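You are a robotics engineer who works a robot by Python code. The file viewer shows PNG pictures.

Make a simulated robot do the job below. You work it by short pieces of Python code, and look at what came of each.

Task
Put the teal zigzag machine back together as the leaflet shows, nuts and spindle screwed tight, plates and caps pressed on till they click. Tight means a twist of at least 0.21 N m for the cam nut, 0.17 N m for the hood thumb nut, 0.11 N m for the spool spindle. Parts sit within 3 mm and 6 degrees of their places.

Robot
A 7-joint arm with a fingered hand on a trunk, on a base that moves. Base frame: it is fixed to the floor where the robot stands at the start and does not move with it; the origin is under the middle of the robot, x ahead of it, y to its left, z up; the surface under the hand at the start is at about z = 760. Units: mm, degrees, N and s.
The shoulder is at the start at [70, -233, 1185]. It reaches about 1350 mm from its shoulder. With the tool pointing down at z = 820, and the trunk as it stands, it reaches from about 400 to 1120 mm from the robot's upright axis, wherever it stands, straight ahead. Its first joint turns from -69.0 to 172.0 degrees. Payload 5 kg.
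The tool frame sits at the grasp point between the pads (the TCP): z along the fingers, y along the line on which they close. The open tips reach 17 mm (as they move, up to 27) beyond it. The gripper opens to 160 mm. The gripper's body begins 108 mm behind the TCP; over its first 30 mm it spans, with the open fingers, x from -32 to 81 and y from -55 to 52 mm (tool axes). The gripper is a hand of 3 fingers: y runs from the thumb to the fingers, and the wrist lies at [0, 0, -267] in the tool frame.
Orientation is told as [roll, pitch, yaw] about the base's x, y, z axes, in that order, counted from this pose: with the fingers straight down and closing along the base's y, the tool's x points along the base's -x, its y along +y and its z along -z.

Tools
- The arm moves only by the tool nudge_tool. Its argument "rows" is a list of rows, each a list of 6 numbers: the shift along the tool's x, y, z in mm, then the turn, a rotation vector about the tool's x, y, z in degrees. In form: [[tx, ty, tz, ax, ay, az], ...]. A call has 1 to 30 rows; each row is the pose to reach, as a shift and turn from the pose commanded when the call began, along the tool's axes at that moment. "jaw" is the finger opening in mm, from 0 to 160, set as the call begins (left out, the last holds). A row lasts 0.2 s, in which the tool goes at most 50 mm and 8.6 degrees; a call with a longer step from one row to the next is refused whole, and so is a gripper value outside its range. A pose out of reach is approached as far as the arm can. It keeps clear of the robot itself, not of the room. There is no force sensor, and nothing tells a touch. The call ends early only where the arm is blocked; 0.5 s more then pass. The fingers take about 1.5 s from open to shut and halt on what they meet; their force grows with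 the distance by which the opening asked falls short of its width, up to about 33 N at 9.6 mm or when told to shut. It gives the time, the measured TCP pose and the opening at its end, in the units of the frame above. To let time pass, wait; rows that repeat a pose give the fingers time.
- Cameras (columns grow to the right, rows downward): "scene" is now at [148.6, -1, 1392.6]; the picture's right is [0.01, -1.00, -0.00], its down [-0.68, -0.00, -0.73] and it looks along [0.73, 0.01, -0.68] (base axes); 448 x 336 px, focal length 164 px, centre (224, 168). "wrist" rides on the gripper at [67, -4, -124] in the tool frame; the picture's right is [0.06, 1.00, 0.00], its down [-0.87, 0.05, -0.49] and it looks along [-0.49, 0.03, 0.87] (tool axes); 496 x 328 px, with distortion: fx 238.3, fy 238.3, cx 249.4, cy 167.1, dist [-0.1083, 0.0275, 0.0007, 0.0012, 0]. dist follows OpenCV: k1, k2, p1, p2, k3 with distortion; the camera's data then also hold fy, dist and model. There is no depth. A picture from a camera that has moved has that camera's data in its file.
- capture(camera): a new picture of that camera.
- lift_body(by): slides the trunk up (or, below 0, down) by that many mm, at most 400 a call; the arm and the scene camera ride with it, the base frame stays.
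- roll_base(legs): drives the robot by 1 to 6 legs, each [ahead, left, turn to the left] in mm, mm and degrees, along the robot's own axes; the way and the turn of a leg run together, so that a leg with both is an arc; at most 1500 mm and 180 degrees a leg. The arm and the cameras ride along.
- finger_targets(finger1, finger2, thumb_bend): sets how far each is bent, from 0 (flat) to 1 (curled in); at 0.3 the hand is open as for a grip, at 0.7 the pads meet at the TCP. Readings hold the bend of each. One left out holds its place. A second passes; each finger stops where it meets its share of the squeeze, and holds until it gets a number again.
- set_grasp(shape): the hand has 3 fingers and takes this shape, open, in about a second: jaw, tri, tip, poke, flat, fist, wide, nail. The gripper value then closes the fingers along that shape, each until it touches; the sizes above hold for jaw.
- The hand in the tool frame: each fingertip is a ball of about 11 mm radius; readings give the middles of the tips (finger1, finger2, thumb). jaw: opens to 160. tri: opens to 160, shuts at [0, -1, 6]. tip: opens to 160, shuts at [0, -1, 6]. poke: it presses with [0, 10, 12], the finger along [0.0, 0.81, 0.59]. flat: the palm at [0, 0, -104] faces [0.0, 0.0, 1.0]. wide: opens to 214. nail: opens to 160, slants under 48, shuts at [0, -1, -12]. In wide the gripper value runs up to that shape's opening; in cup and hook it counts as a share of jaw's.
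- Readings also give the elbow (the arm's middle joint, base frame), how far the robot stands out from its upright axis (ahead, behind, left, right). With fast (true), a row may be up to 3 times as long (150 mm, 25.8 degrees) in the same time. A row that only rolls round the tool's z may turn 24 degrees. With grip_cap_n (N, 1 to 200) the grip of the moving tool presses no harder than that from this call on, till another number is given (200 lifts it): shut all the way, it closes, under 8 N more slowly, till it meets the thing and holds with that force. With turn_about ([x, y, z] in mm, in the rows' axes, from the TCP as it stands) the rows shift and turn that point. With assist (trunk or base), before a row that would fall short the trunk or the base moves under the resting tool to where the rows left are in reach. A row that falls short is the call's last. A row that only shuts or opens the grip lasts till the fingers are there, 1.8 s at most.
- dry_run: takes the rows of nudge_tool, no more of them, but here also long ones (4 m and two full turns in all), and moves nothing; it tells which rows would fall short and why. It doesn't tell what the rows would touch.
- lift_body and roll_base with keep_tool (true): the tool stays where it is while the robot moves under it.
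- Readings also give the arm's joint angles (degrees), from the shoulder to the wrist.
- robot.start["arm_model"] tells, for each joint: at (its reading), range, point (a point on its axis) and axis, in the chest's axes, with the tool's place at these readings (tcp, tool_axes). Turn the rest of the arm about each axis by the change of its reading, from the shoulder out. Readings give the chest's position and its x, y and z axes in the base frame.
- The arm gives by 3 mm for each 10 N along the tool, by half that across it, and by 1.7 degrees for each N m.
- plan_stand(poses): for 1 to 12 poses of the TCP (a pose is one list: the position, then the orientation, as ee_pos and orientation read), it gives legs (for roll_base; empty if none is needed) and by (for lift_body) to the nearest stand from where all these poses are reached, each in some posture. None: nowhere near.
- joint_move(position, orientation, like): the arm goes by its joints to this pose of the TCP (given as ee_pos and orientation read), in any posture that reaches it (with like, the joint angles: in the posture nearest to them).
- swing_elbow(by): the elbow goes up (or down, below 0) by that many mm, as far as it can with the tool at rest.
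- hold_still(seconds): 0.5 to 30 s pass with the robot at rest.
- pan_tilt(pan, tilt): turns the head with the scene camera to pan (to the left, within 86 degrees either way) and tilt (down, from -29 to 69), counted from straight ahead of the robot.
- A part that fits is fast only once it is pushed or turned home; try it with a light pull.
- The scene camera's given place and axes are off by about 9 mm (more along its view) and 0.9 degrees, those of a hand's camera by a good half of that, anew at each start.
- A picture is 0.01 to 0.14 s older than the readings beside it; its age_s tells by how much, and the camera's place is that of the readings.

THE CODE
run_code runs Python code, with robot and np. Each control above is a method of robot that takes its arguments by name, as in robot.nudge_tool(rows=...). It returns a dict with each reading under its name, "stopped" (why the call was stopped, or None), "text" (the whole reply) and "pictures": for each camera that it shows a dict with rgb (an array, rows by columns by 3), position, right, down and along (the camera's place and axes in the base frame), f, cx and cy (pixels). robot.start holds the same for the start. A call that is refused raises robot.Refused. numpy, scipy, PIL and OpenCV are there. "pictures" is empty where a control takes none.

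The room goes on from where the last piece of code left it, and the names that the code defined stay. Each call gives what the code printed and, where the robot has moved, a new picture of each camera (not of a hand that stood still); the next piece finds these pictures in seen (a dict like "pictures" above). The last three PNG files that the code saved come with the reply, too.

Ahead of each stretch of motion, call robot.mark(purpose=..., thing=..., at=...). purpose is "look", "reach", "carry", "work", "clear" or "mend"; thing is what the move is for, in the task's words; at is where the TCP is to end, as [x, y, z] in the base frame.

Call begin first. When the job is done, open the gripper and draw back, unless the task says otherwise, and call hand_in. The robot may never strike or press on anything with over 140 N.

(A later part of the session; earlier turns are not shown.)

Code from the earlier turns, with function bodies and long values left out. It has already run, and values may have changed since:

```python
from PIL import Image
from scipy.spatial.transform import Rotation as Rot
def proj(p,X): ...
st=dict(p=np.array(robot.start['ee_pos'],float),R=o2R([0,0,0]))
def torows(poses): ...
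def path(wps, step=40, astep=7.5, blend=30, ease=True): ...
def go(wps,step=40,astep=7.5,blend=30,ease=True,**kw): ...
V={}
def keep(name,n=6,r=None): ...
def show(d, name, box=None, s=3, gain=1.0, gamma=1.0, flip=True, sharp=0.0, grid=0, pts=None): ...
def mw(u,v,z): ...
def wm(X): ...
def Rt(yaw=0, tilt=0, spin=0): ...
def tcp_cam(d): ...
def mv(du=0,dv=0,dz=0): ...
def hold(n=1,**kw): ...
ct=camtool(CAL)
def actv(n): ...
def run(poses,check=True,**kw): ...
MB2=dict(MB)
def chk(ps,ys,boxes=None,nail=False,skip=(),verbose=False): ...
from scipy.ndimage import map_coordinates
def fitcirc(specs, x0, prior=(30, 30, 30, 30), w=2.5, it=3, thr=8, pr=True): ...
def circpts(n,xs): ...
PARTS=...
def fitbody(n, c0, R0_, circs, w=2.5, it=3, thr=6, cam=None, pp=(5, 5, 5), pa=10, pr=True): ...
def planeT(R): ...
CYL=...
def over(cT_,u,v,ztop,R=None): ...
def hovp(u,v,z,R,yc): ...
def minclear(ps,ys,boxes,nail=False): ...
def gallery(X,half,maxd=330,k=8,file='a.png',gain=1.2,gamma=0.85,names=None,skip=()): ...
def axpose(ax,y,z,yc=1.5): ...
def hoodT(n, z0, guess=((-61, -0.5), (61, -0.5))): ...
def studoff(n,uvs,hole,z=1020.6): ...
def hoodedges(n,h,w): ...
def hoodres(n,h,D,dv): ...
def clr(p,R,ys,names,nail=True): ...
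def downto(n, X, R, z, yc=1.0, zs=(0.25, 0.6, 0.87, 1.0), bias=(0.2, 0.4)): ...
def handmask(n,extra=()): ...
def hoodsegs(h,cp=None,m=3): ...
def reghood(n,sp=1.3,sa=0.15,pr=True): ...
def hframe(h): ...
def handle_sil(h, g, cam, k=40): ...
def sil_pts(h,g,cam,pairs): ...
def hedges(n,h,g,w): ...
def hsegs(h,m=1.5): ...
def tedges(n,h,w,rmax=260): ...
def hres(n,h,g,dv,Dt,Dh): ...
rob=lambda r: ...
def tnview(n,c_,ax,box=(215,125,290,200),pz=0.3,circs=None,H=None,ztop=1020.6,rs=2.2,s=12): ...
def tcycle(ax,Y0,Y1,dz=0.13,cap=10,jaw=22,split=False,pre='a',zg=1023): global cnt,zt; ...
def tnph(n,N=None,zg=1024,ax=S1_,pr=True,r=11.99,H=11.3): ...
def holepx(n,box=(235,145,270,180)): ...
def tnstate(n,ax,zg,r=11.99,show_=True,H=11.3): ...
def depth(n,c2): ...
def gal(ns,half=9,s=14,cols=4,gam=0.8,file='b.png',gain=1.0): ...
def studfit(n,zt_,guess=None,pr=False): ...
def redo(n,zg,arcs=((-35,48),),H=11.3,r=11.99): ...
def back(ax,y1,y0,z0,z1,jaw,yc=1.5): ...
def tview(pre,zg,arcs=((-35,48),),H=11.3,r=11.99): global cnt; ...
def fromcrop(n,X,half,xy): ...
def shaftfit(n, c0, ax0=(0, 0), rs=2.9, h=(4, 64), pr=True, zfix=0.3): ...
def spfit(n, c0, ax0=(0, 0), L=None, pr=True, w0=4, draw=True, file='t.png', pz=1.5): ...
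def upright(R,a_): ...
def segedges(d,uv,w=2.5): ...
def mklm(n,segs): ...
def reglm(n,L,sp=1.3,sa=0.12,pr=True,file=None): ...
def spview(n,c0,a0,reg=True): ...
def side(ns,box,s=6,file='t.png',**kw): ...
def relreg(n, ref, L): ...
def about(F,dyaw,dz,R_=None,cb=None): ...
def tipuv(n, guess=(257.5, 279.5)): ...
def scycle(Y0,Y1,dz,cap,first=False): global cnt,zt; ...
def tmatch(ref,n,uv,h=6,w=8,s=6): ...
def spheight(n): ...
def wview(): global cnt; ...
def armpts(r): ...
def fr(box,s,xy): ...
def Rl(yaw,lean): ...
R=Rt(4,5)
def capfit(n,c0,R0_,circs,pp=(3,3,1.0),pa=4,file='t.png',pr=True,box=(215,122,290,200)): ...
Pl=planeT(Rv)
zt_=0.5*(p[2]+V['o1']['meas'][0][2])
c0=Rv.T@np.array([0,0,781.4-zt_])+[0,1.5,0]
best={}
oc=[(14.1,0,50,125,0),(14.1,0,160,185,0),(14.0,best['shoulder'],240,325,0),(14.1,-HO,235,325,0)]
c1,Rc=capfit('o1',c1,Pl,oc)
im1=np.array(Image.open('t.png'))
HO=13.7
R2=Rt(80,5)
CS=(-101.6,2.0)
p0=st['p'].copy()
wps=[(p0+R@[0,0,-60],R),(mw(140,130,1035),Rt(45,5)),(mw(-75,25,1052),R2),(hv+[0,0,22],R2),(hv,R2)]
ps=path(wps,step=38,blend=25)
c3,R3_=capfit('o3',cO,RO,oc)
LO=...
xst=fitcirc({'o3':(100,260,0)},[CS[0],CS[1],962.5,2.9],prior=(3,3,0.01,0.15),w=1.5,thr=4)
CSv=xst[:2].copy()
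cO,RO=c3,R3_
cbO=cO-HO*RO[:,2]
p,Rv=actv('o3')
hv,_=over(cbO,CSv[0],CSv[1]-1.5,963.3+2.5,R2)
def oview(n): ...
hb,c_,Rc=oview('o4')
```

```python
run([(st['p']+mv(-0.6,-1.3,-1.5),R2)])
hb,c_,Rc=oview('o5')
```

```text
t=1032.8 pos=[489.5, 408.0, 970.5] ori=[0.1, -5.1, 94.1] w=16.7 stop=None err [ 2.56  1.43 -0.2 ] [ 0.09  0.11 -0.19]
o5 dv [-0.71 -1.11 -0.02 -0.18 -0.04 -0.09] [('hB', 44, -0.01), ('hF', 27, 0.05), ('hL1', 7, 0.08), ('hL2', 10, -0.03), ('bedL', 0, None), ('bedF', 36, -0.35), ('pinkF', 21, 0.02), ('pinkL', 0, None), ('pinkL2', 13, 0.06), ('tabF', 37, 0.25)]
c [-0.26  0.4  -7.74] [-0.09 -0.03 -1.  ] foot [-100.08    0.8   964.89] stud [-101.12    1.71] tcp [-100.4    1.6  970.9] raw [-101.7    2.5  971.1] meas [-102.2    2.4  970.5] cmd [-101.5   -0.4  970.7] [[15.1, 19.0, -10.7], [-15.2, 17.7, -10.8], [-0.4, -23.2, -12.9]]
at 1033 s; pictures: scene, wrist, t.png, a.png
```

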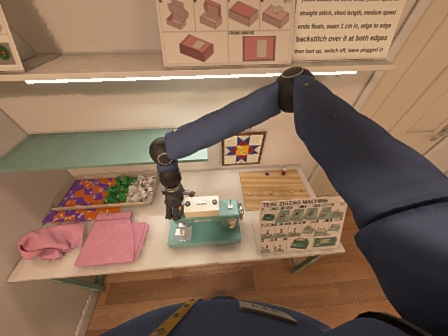

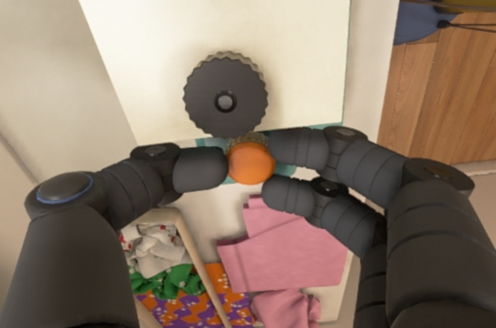

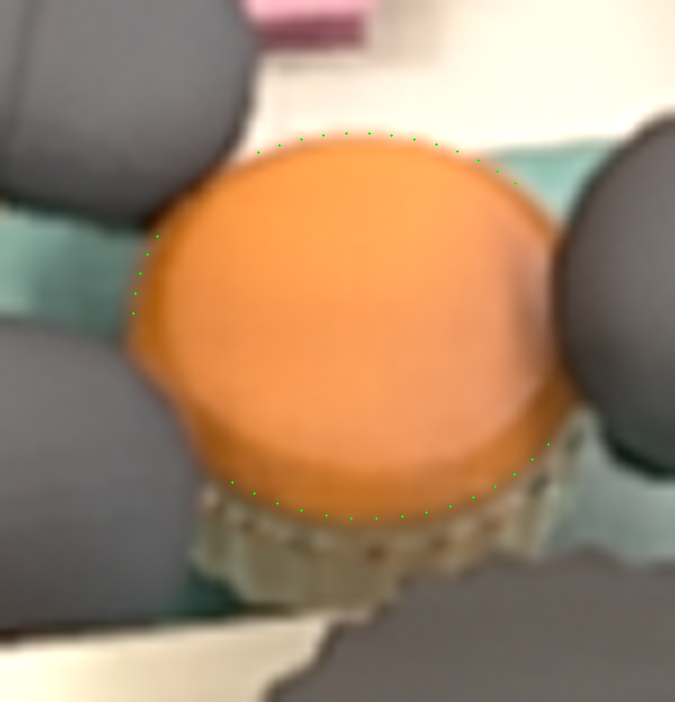

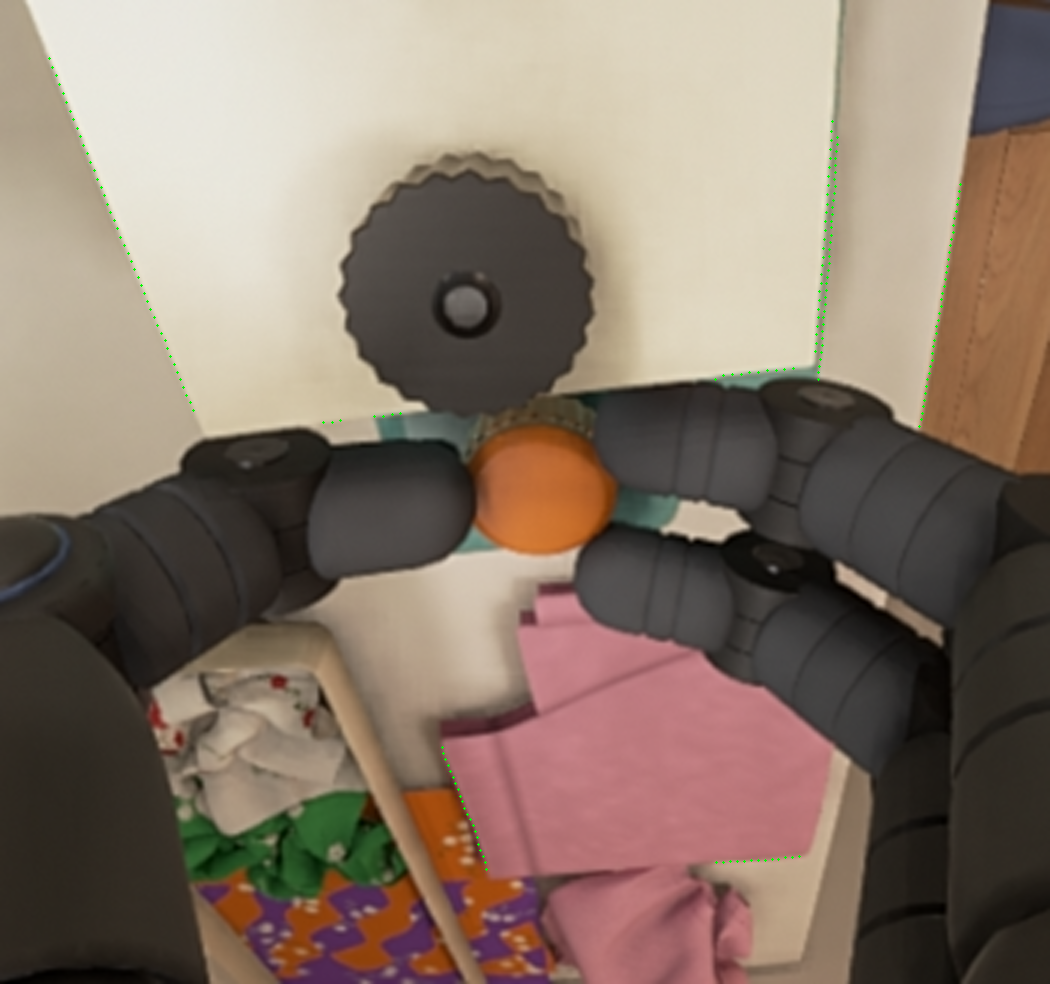

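```python
for n in ('o3','o4','o5'):
    fitcirc({n:(0,360,0)},[-49.3,1.7,1021,2.25],prior=(3,3,0.01,0.5),w=2,thr=5);fitcirc({n:(100,260,0)},[-49.3,1.7,1020.7,12.1],prior=(3,3,0.01,0.05),w=2,thr=5)
p0=st['p'].copy()
run([(p0+mv(-0.6,0.3,-1.0),R2),(p0+mv(-0.6,0.3,-3.2),R2),(p0+mv(-0.6,0.3,-5.0),R2)])
hb,c_,Rc=oview('o6')
```

```text
circle [ -49.43    1.72 1021.      2.02] D=4.0 n [72] rms px 0.14
circle [ -49.26    1.71 1020.7    12.09] D=24.2 n [32] rms px 0.39
circle [ -49.44    1.64 1021.      2.03] D=4.1 n [72] rms px 0.16
circle [ -49.44    1.6  1020.7    12.  ] D=24.0 n [32] rms px 0.72
circle [ -49.45    1.65 1021.      2.02] D=4.0 n [72] rms px 0.12
circle [ -49.3     1.56 1020.7    12.06] D=24.1 n [31] rms px 0.64
t=1033.7 pos=[489.7, 407.5, 965.7] ori=[0.0, -5.0, 94.1] w=15.9 stop=None err [2.62 0.27 0.  ] [ 0.   0.  -0.2]
o6 dv [-0.47 -0.58 -0.96 -0.24  0.01  0.01] [('hB', 44, -0.01), ('hF', 25, -0.0), ('hL1', 3, -0.13), ('hL2', 6, 0.08), ('bedL', 0, None), ('bedF', 0, None), ('pinkF', 21, -0.06), ('pinkL', 1, -1.33), ('pinkL2', 13, 0.14), ('tabF', 37, 0.07)]
c [-0.25  0.04 -7.42] [-0.01 -0.04 -1.  ] foot [-101.46    1.39  959.32] stud [-101.12    1.71] tcp [-100.7    1.9  965.6] raw [-101.6    2.6  966.8] meas [-101.7    2.5  965.7] cmd [-102.1   -0.1  965.7] [[15.3, 18.1, -12.3], [-14.6, 17.4, -12.1], [-0.3, -23.3, -11.9]]
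at 1034 s; pictures: scene, wrist, t.png, a.png
```

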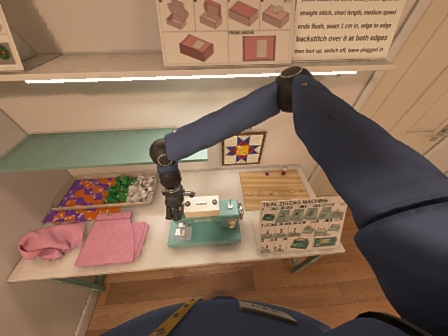

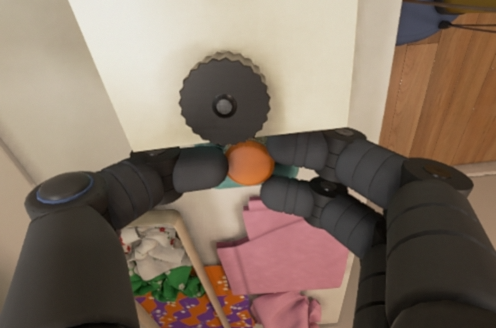

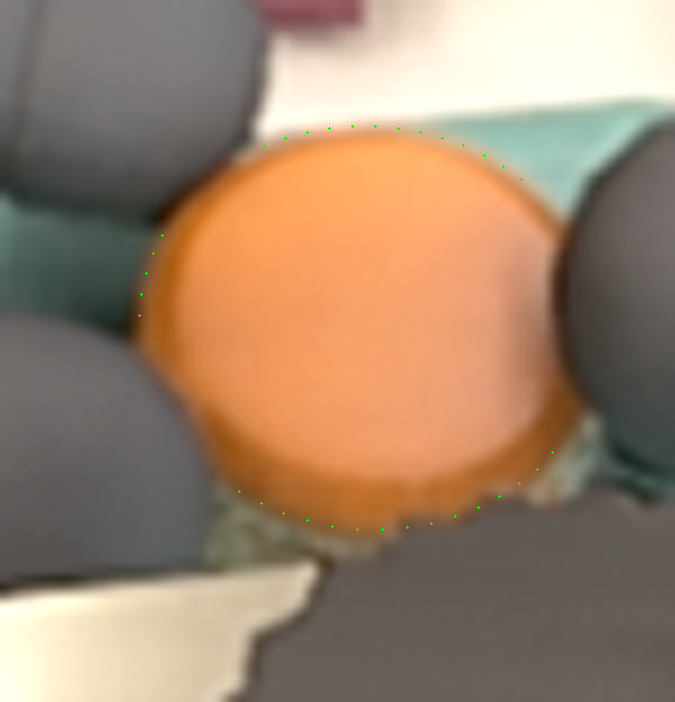

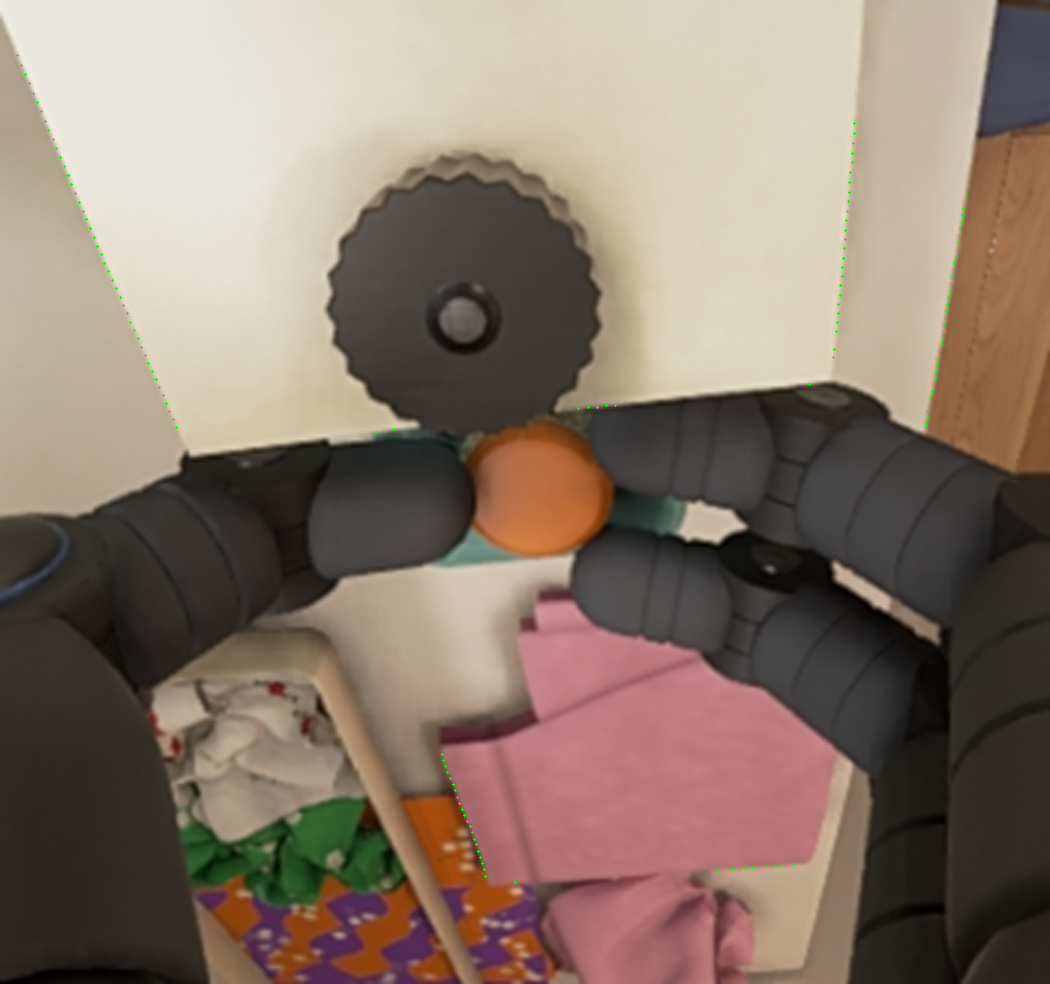

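```python
robot.mark(purpose='work',thing='orange cap',at=list(map(float,st['p']+mv(-0.8,-0.3,-3.4))))
p0=st['p'].copy()
run([(p0+mv(-0.8,-0.3,-0.8),R2),(p0+mv(-0.8,-0.3,-2.8),R2),(p0+mv(-0.8,-0.3,-4.8),R2),(p0+mv(-0.8,-0.3,-6.4),R2)],jaw=0,grip_cap_n=16)
oc2=[(14.1,0,50,125,0),(14.1,0,160,185,0),(14.0,-0.3,235,250,0),(14.0,-0.3,310,335,0)]
def oview(n,circs=None):
    keep(n);V[n]['dv']=np.zeros(6);pts=reglm(n,LO)
    c_,Rc=capfit(n,cO,RO,circs or oc2,pa=3.0,pp=(3,3,1.0),pr=False);p,Rv=actv(n);hb=wm(p+Rv@(c_-HO*Rc[:,2]))
    print('c',c_.round(2),Rc[:,2].round(3),'foot',hb.round(2),'top',wm(p+Rv@c_).round(2),'tcp',wm(p).round(1),'raw',wm(tcp_cam(V[n])[0]).round(1),'meas',wm(V[n]['meas'][0]).round(1),'cmd',wm(st['p']).round(1),st['r']['fingertips'])
    return hb,c_,Rc
hb,c_,Rc=oview('o7')
```

```text
t=1034.8 pos=[489.7, 407.2, 961.7] ori=[0.0, -5.1, 94.1] w=15.0 stop=None err [ 3.11 -0.73  2.4 ] [ 0.1   0.01 -0.2 ]
o7 dv [ 0.94  0.33  1.45 -0.21 -0.09 -0.08] [('hB', 44, -0.02), ('hF', 14, 0.02), ('hL1', 1, 0.13), ('hL2', 11, -0.03), ('bedL', 0, None), ('bedF', 0, None), ('pinkF', 20, 0.01), ('pinkL', 0, None), ('pinkL2', 12, 0.05), ('tabF', 37, -0.01)]
c [ 0.38  0.06 -8.12] [-0.05 -0.04 -1.  ] foot [-100.73    1.43  956.52] top [-100.13    1.89  970.2 ] tcp [-101.2    2.1  962.1] raw [-101.6    1.   961. ] meas [-101.4    2.4  961.7] cmd [-102.9   -0.4  959.3] [[15.3, 18.1, -12.3], [-14.6, 17.4, -12.1], [-0.3, -23.3, -11.9]]
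at 1035 s; pictures: scene, wrist, t.png
```

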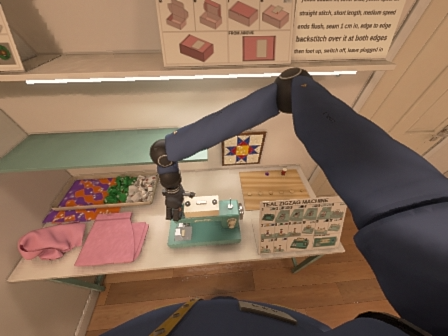

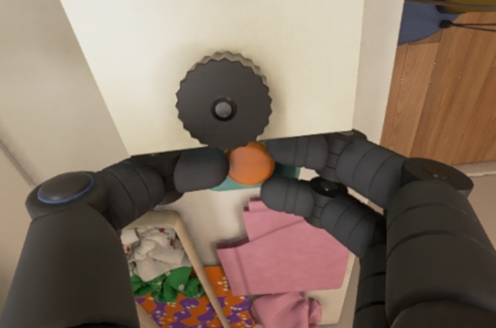

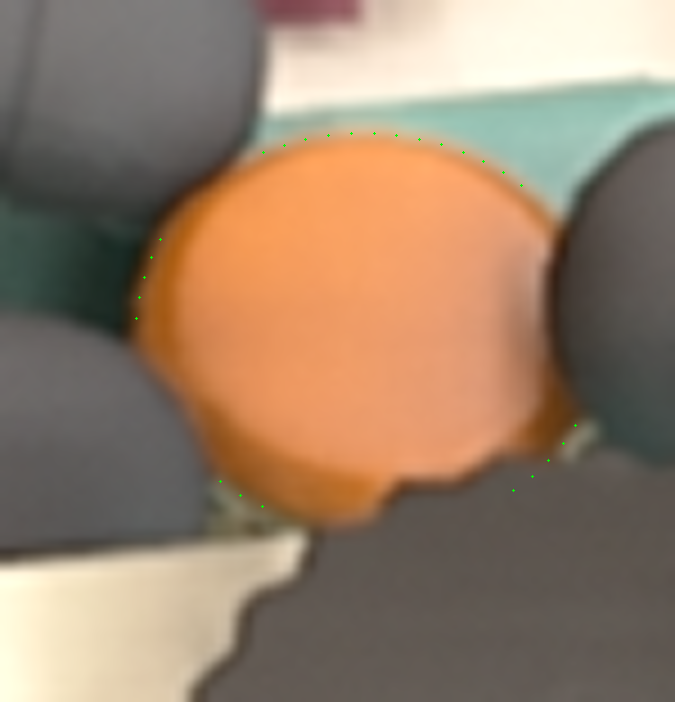

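```python
p0=st['p'].copy()
run([(p0+mv(0.2,0.3,-2),R2),(p0+mv(0.3,0.5,-4),R2),(p0+mv(0.3,0.5,-5.5),R2)],jaw=0,grip_cap_n=24)
hb,c_,Rc=oview('o8')
```

```text
t=1035.5 pos=[490.6, 408.1, 961.2] ori=[-0.2, -5.2, 94.1] w=15.5 stop=None err [3.45 0.34 7.4 ] [ 0.21 -0.18 -0.22]
o8 dv [ 1.04 -0.06  0.05 -0.25  0.   -0.1 ] [('hB', 44, -0.02), ('hF', 12, 0.01), ('hL1', 1, 0.37), ('hL2', 16, -0.06), ('bedL', 0, None), ('bedF', 0, None), ('pinkF', 21, -0.02), ('pinkL', 1, -1.44), ('pinkL2', 13, 0.13), ('tabF', 37, 0.04)]
c [ 0.32  0.85 -8.29] [-0.06  0.   -1.  ] foot [-100.49    1.42  955.58] top [-100.14    1.27  969.28] tcp [-101.     2.3  961. ] raw [-101.8    1.3  961.3] meas [-102.1    3.5  961.2] cmd [-102.6    0.1  953.8] [[15.3, 18.1, -12.3], [-15.0, 16.9, -11.6], [0.2, -21.5, -12.7]]
at 1036 s; pictures: scene, wrist, t.png
```

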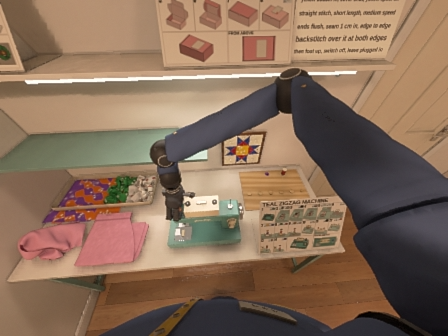

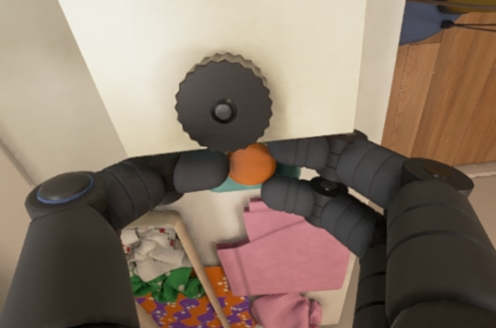

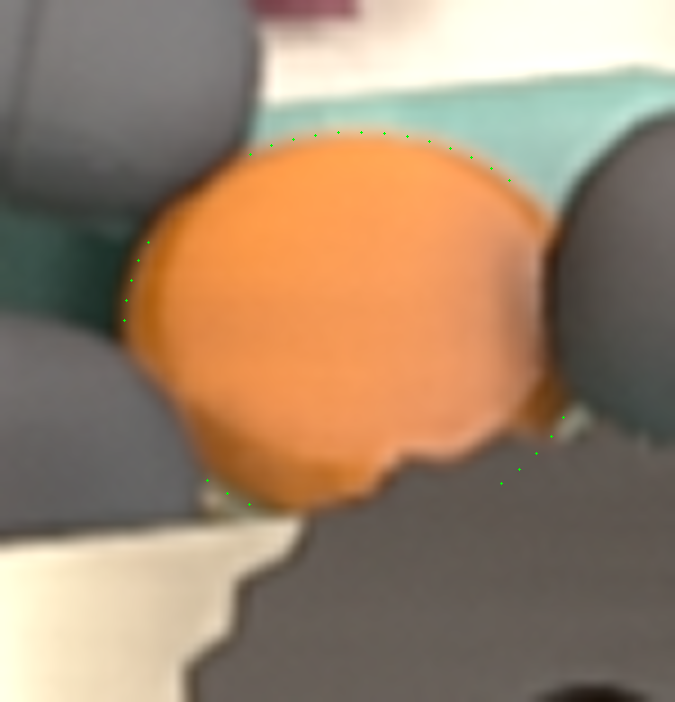

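```python
p0=st['p'].copy();zn=961.3
run([(np.r_[(p0+mv(0.5,0.6,0))[:2],958],R2),(np.r_[(p0+mv(0.8,1.0,0))[:2],zn],R2)])
p0=st['p'].copy()
run([(p0,R2),(p0+[0,0,1.5],R2),(p0+[0,0,3.0],R2),(p0+[0,0,4.2],R2)],jaw=0,grip_cap_n=3.5)
hb,c_,Rc=oview('o9')
```

```text
t=1036.3 pos=[488.5, 408.6, 961.0] ori=[0.0, -4.9, 94.1] w=14.3 stop=None err [ 0.18  1.37 -0.3 ] [-0.1  -0.01 -0.2 ]
t=1037.6 pos=[489.8, 407.7, 964.1] ori=[0.1, -5.0, 94.1] w=14.2 stop=None err [ 1.48  0.47 -1.4 ] [-0.01  0.1  -0.19]
o9 dv [ 0.27 -0.07  0.26 -0.14 -0.03 -0.12] [('hB', 44, -0.01), ('hF', 13, 0.0), ('hL1', 1, -0.07), ('hL2', 9, 0.0), ('bedL', 0, None), ('bedF', 0, None), ('pinkF', 20, -0.04), ('pinkL', 1, -1.35), ('pinkL2', 12, 0.13), ('tabF', 37, 0.05)]
c [-0.97 -0.16 -7.94] [-0.05 -0.08 -0.99] foot [-102.21    1.91  958.3 ] top [-101.58    2.96  971.95] tcp [-101.3    2.7  964. ] raw [-101.8    2.4  963.9] meas [-101.9    2.6  964.1] cmd [-101.8    1.1  965.5] [[14.5, 19.0, -11.1], [-15.0, 18.1, -9.5], [0.9, -21.9, -11.6]]
at 1038 s; pictures: scene, wrist, t.png
```

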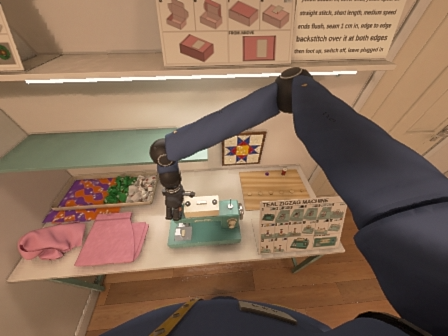

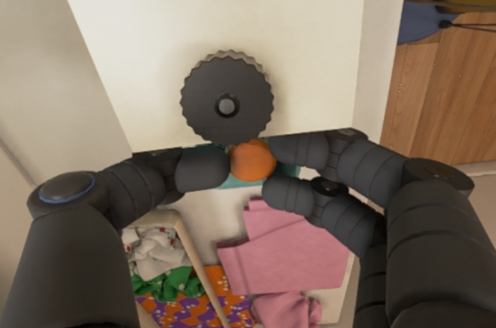

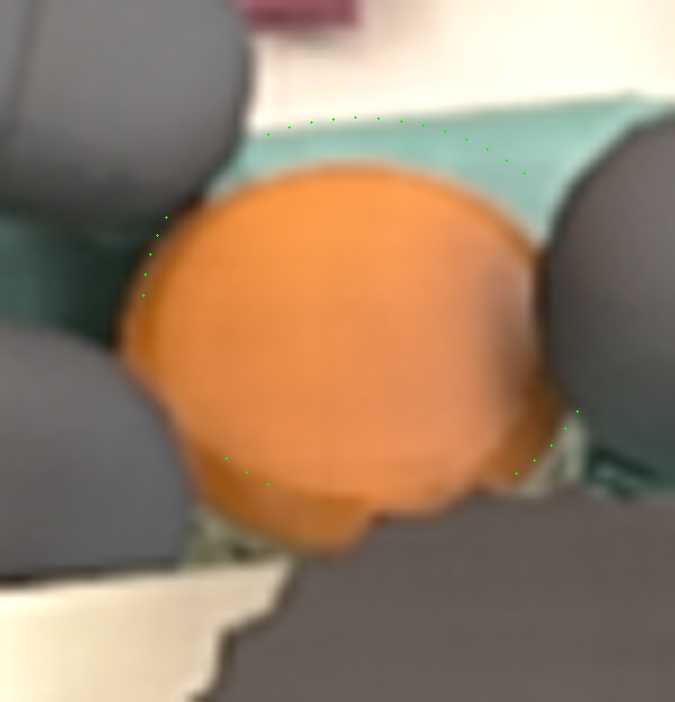

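```python
for n,z0 in (('o8',-8.3),('o9',-5.0)):
    p,Rv=actv(n);Pl=planeT(Rv);c0=Rv.T@(mw(-100.2,1.3,969.3)-p)
    c_,Rc=capfit(n,c0,Pl,oc2,pa=0.3,pp=(0.3,1,2),pr=False);print(n,wm(p+Rv@c_).round(2),wm(p).round(1))
```

```text
o8 [-99.93   1.3  969.84] [-101.     2.3  961. ]
o9 [-100.19    1.28  969.6 ] [-101.3    2.7  964. ]
at 1038 s; pictures: t.png
```

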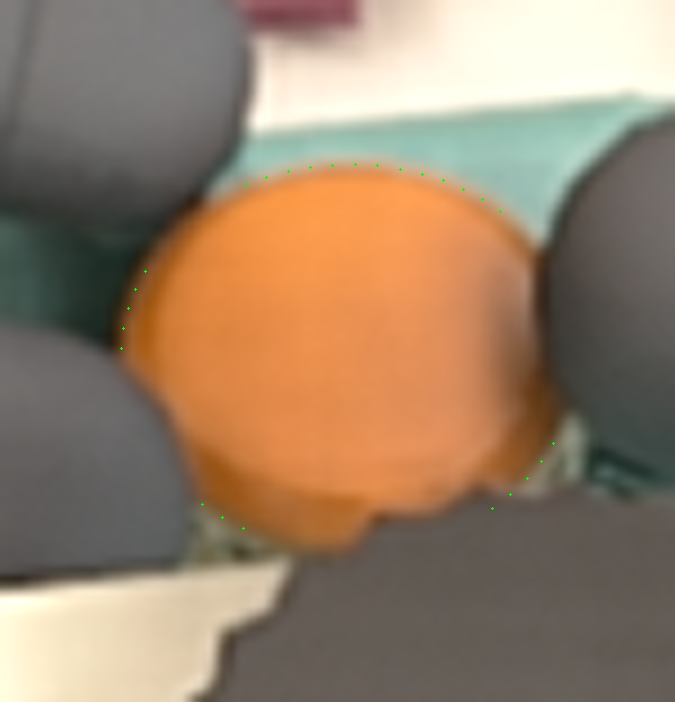

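```python
MB2['ocap']=((-115,-13,956),(-86,16,972))
gallery(mw(567.9,346.5,795),42,maxd=520,k=8,file='a.png')
gallery(mw(454,353,775),22,names=['o0','o1','o2','y1','y2','a1','a2'],file='b.png')
for y in (0,15,30,45,60):
    R_=Rt(y,0);print(y,end=' ');chk([axpose((145.5,4.2),y,1003,1.0)],(25,25,-26),nail=True,skip=('shaft',))
    p_=hovp(567.9,346.5,803,R_,1.0);print('   ',end='');chk([(p_,R_)],(32,32,-32),nail=True,boxes={k:MB2[k] for k in ('frame','wall')});print('    ',robot.dry_run(rows=torows([(p_,R_)]))['text'].split('\n')[0][:100])
```

```text
[(180, 'w3'), (180, 'z2'), (180, 'w4'), (182, 'w2'), (194, 'w5'), (200, 'w1'), (202, 'z1'), (256, 'u2'), (261, 'u1'), (334, 'p1'), (353, 'r2'), (360, 'p8'), (360, 'r7'), (435, 'h4'), (435, 'h5'), (435, 'h3')]
[(202, 'o2'), (214, 'o0')]
0 1 rows [(-0.1, 'nutR', 'f11', 0), (3.4, 'hood', 'f11', 0), (36.8, 'spin', 'th0', 0), (41.0, 'handle', 'f12', 0), (46.6, 'wheel', 'th0', 0), (47.3, 'arm', 'th0', 0), (47.3, 'col', 'th0', 0)]
   1 rows [(48.5, 'wall', 'wrist', 0), (85.4, 'frame', 'f22', 0), (293.7, 'leaflet', 'cam', 0)]
     every row is in reach
15 1 rows [(-1.7, 'nutR', 'f21', 0), (2.6, 'hood', 'f21', 0), (36.6, 'spin', 'th0', 0), (39.4, 'handle', 'f22', 0), (46.9, 'wheel', 'th0', 0), (47.3, 'arm', 'th0', 0), (47.3, 'col', 'th0', 0)]
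   1 rows [(47.3, 'wall', 'palm', 0), (95.2, 'frame', 'f22', 0), (292.7, 'leaflet', 'cam', 0)]
     every row is in reach
30 1 rows [(-0.5, 'nutR', 'f21', 0), (3.0, 'hood', 'f21', 0), (35.9, 'spin', 'th0', 0), (43.4, 'handle', 'f21', 0), (47.3, 'arm', 'th0', 0), (47.3, 'col', 'th0', 0), (47.8, 'wheel', 'th0', 0)]
   1 rows [(36.9, 'wall', 'th2', 0), (111.0, 'frame', 'f22', 0), (296.7, 'leaflet', 'cam', 0)]
     every row is in reach
45 1 rows [(5.3, 'hood', 'f21', 0), (8.0, 'nutR', 'f21', 0), (35.6, 'spin', 'th0', 0), (47.3, 'arm', 'th0', 0), (47.3, 'col', 'th0', 0), (49.6, 'wheel', 'th0', 0), (53.6, 'handle', 'f21', 0)]
   1 rows [(20.9, 'wall', 'th2', 0), (129.2, 'frame', 'palm', 0), (305.6, 'leaflet', 'cam', 0)]
     every row is in reach
60 1 rows [(10.9, 'hood', 'f21', 0), (21.0, 'nutR', 'f21', 0), (36.0, 'spin', 'th0', 0), (47.3, 'arm', 'th0', 0), (47.3, 'col', 'th0', 0), (52.4, 'wheel', 'th0', 0), (66.4, 'handle', 'f21', 0)]
   1 rows [(8.6, 'wall', 'th2', 0), (131.4, 'frame', 'wrist', 0), (311.4, 'leaflet', 'palm', 0)]
     every row is in reach
at 1038 s; pictures: scene, wrist, a.png, b.png
```

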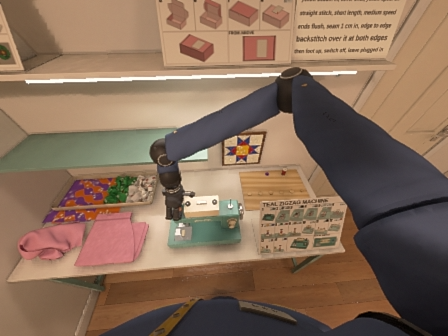

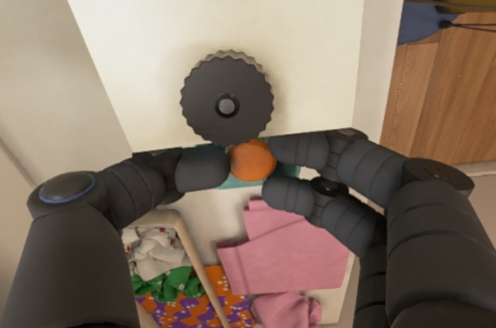

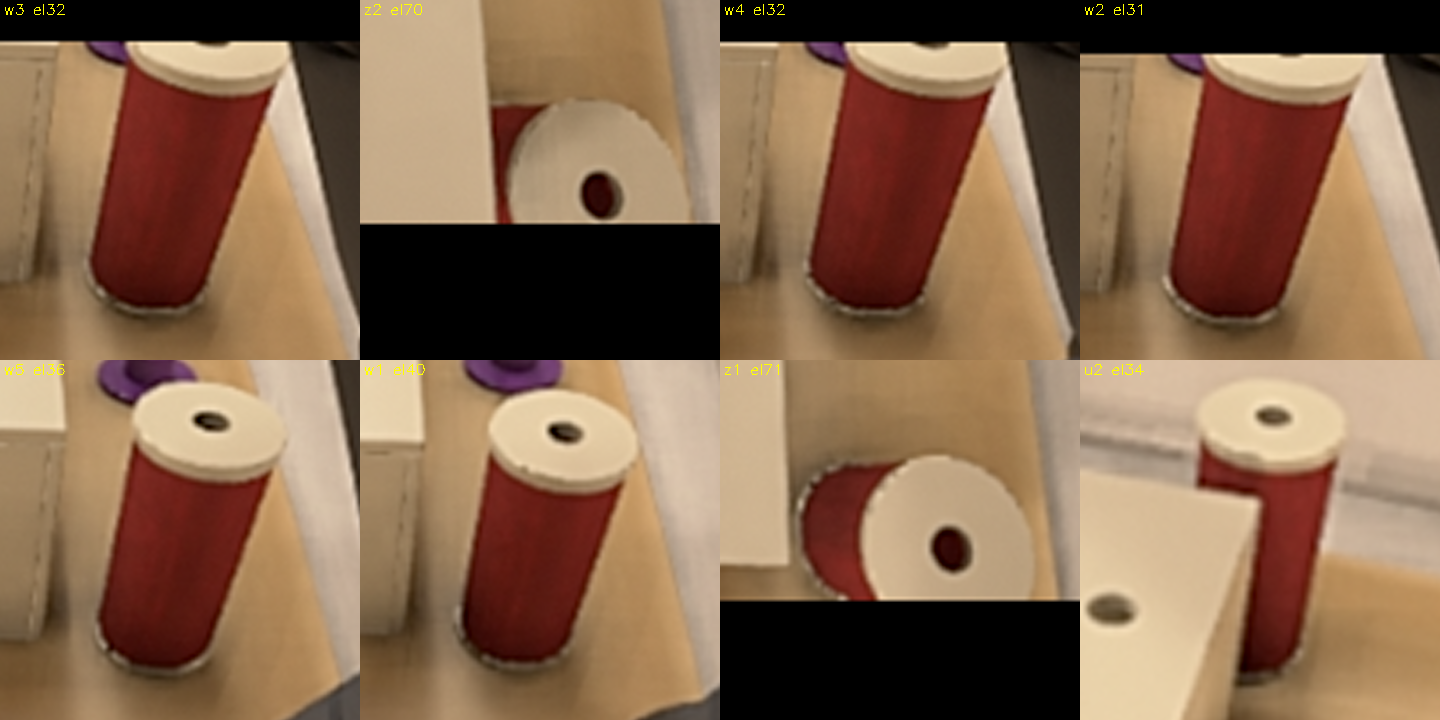

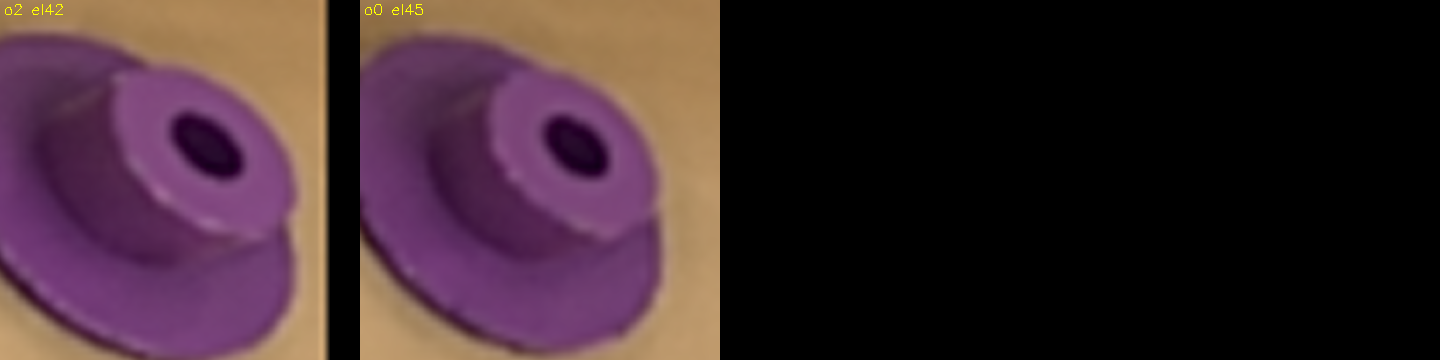

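```python
R=Rt(30,0);p0=st['p'].copy();R_=st['R'];XS=(567.9,346.5)
hv=hovp(XS[0],XS[1],842,R,1.0)
wps=[(p0+[0,0,88],R_),(mw(140,120,1060),Rt(60,3)),(mw(500,300,940),R),(hv+[0,0,20],R),(hv,R)]
ps=path(wps,step=44,astep=8,blend=22);chk(ps[2:],(32,32,-32),nail=True);chk([(p0+[0,0,z],R_) for z in (0,10,30,50,70)],(25,25,-27),nail=True,skip=('ocap','arm','head'))
assert minclear(ps[2:],(32,32,-32),MB2,nail=True)>12
robot.mark(purpose='clear',thing='orange cap',at=list(map(float,p0+[0,0,68])))
run([(p0,R_),(p0+[0,0,2],R_),(p0+[0,0,14],R_),(p0+[0,0,42],R_),(p0+[0,0,68],R_)],jaw=28,grip_cap_n=8)
keep('o10');V['o10']['dv']=np.zeros(6);show(V['o10'],'b.png',(190,60,310,170),7,gain=1.1,sharp=0.4)
robot.mark(purpose='reach',thing='spool',at=list(map(float,hovp(XS[0],XS[1],799,R,1.0))))
go(wps,step=44,astep=8,blend=22,jaw=42,grip_cap_n=8)
keep('k0');V['k0']['dv']=np.zeros(6);print(st['r']['fingertips'])
show(V['k0'],'a.png',(200,80,300,190),8,gain=1.1,gamma=0.9,sharp=0.4,pts=circpts('k0',[(XS[0],XS[1],821,14.5),(XS[0],XS[1],768,14.5)])[::2])
```

```text
20 rows [(34.2, 'handle', 'f10', 2), (34.5, 'nutL', 'f10', 1), (36.9, 'wall', 'th2', 19), (44.7, 'nutR', 'f10', 3), (45.1, 'shelf', 'th2', 3), (45.3, 'hood', 'th0', 0), (59.7, 'shaft', 'f11', 6)]
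5 rows [(12.7, 'hood', 'f10', 2), (22.6, 'nutL', 'f10', 2), (43.3, 'handle', 'cam', 0), (84.0, 'nutR', 'cam', 0), (85.9, 'needle', 'th0', 0), (101.6, 'clamp', 'th0', 0), (110.3, 'shelf', 'th2', 4)]
t=1039.8 pos=[489.0, 408.8, 1033.4] ori=[0.0, -5.3, 94.1] w=27.9 stop=None err [ 0.68  1.57 -0.1 ] [ 0.3   0.02 -0.2 ]
t=1044.5 pos=[986.8, -158.6, 841.8] ori=[0.0, 0.0, 44.2] w=40.1 stop=None err [-2.37 -1.49 -0.2 ] [ 0.   0.  -0.1]
[[14.9, 31.9, -10.5], [-14.8, 32.2, -11.6], [1.0, -32.6, -13.6]]
at 1044 s; pictures: scene, wrist, b.png, a.png
```

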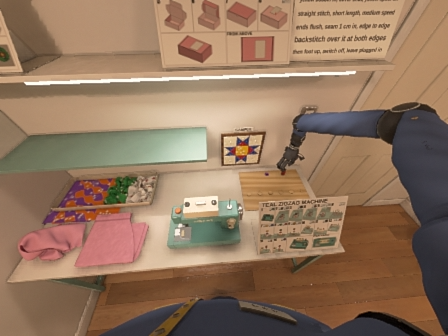

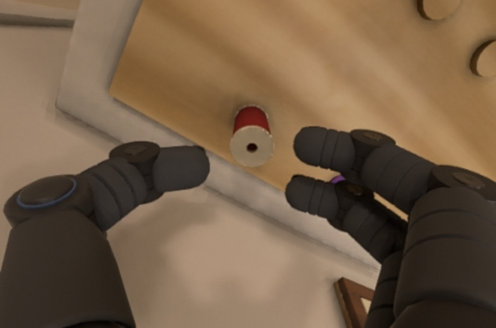

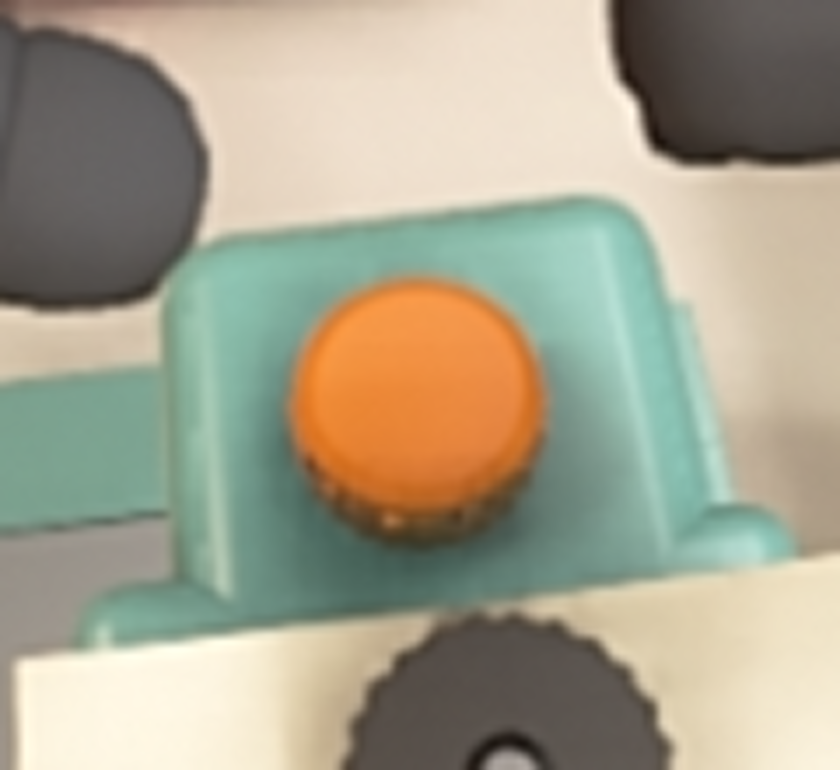

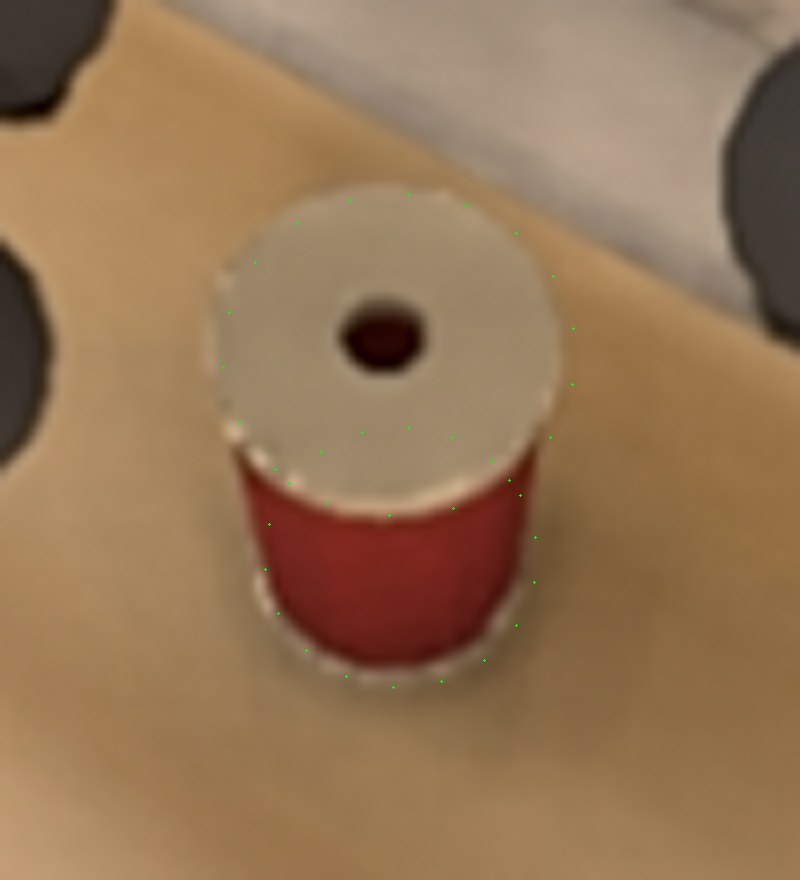

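```python
xk=fitcirc({'k0':(0,360,0)},[567,347.5,821,3.5],prior=(3,3,0.01,1),w=3,thr=5)
xk2=fitcirc({'k0':(30,210,0)},[xk[0],xk[1],821,14.5],prior=(3,3,0.01,1),w=2,thr=4)
downto('k0',mw(xk[0],xk[1],821),R,799.0,zs=(0.25,0.6,0.87,1.0))
keep('k1');V['k1']['dv']=np.zeros(6)
hold(2,jaw=0,grip_cap_n=10);print(st['r']['fingertips'])
robot.mark(purpose='carry',thing='spool',at=list(map(float,mw(145.5,4.2,999))))
p0=st['p'].copy();run([(p0+[0,0,z],R) for z in (4,11,20)]);print(st['r']['fingertips'])
keep('k2');V['k2']['dv']=np.zeros(6)
side(['k1','k2'],(210,105,295,215),8,gain=1.3,gamma=0.8,sharp=0.5)
```

```text
circle [566.18 346.67 821.     3.41] D=6.8 n [72] rms px 0.09
circle [566.22 346.3  821.    14.66] D=29.3 n [35] rms px 0.31
t=1046.3 pos=[987.6, -156.5, 800.3] ori=[-0.1, -0.1, 44.3] w=40.1 stop=None err [-2.11 -2.    1.3 ] [-0.   -0.14 -0.  ]
[[14.9, 31.9, -10.5], [-14.8, 32.2, -11.6], [1.0, -32.6, -13.6]]
t=1048.0 pos=[987.6, -156.7, 800.1] ori=[-0.1, 0.0, 44.2] w=16.4 stop=None err [-2.11 -2.2   1.1 ] [-0.07 -0.07 -0.1 ]
[[14.5, 19.3, -12.1], [-15.5, 15.3, -11.8], [-0.6, -22.0, -13.8]]
t=1049.0 pos=[989.2, -155.1, 819.0] ori=[-0.1, -0.1, 44.2] w=15.1 stop=None err [-0.51 -0.6   0.  ] [-0.   -0.14 -0.1 ]
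[[15.6, 18.0, -10.9], [-14.9, 14.2, -10.8], [-0.6, -22.0, -13.8]]
at 1049 s; pictures: scene, wrist, t.png
```

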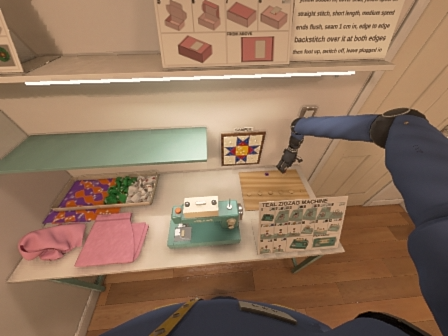

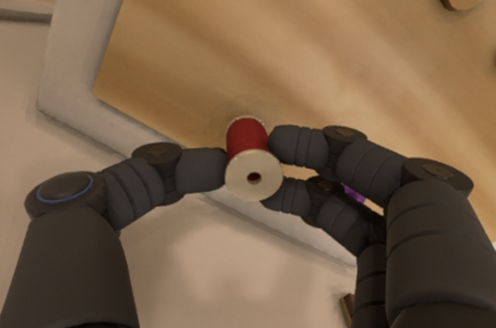

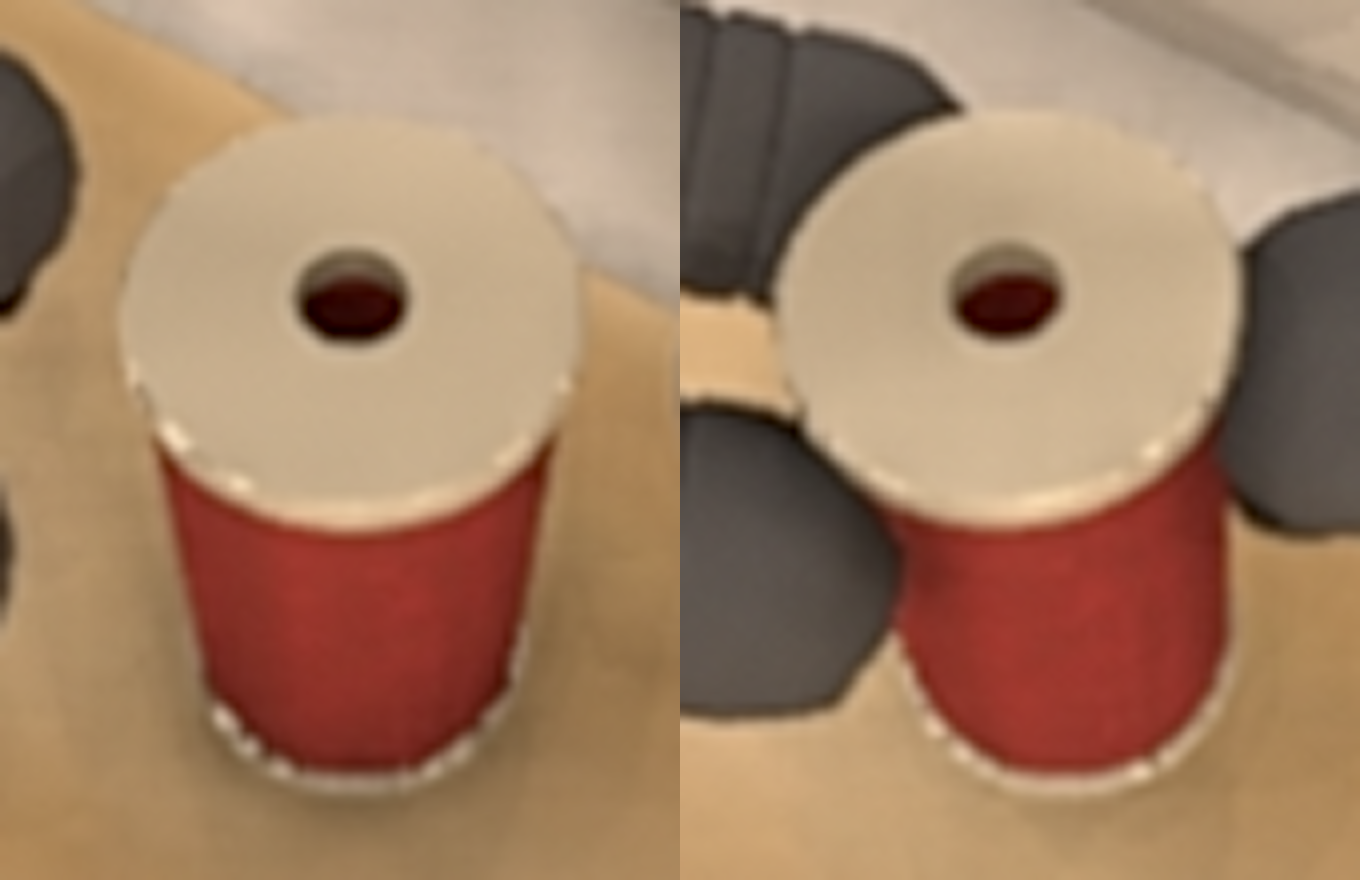

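```python
bxk=(210,105,295,215)
p,Rv=actv('k1');Pl=planeT(Rv);zt_=0.5*(p[2]+V['k1']['meas'][0][2]);print(zt_)
c1,Rc=capfit('k1',np.array([0,1.5,zt_-821]),Pl,[(3.41,0,0,360,0),(14.66,0,0,180,0)],pp=(3,3,1),pa=0.01,box=bxk)
def scanh(n,c,Rc,r,hs,a0=235,a1=306):
    sc_=[]
    for h in hs:
        a_=np.radians(np.arange(a0,a1,3.));P_=c+(Rc@np.array([r*np.cos(a_),r*np.sin(a_),h+0*a_])).T
        I=[np.stack([map_coordinates(V[n]['f32'][...,k],proj(ct,P_+Rc[:,2]*d_)[:,::-1].T,order=3) for k in range(3)],1) for d_ in (-0.8,0.8)];sc_.append(np.linalg.norm(I[0]-I[1],axis=1).mean())
    return hs[int(np.argmax(sc_))],max(sc_)
for r in (13.2,13.6,14.0,14.4): print(r,scanh('k1',c1,Rc,r,np.arange(-58,-44,0.1),200,341))
hk=scanh('k1',c1,Rc,13.6,np.arange(-58,-44,0.1),200,341)[0];hf=scanh('k1',c1,Rc,14.66,np.arange(-6,0,0.1))[0];print(hk,hf)
kc=[(3.41,0,0,360,0),(14.66,0,10,170,0),(14.66,hf,235,320,0),(13.6,hk,200,340,0)]
c1,Rc=capfit('k1',c1,Pl,kc,box=bxk);im1=np.array(Image.open('t.png'))
Q=Rot.from_euler('x',3.5,degrees=True).as_matrix()
cK,RK=capfit('k2',c1+[0,1.2,0],Q@Pl,kc,box=bxk);Image.fromarray(np.hstack([im1,np.array(Image.open('t.png'))])).save('t.png');print(Rc[:,2].round(3).tolist(),RK[:,2].round(3).tolist())
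```

```text
799.6579864122581
k1 d [ 0.37  1.36 -2.24  0.   -0.  ] n [36, 45] res [-0.36, 0.06] c [ -1.36   1.13 -19.1 ] axis [-0. -0. -1.]
13.2 (np.float64(-57.8), np.float32(24.931362))
13.6 (np.float64(-56.39999999999998), np.float32(25.461517))
14.0 (np.float64(-54.899999999999956), np.float32(25.54402))
14.4 (np.float64(-53.499999999999936), np.float32(24.859104))
-56.39999999999998 -3.700000000000008
k1 d [ 0.04 -0.14  0.22  0.06 -0.13] n [36, 40, 22, 35] res [-0.35, 0.05, 0.01, -0.11] c [ -1.22   1.09 -19.33] axis [ 0. -0. -1.]
k2 d [-0.46 -0.29  0.99  0.04 -1.27] n [36, 39, 22, 35] res [-0.39, 0.04, 0.06, -0.04] c [ -0.94   2.81 -20.29] axis [-0.    0.08 -1.  ]
[0.0, -0.001, -1.0] [-0.0, 0.079, -0.997]
at 1049 s; pictures: t.png
```

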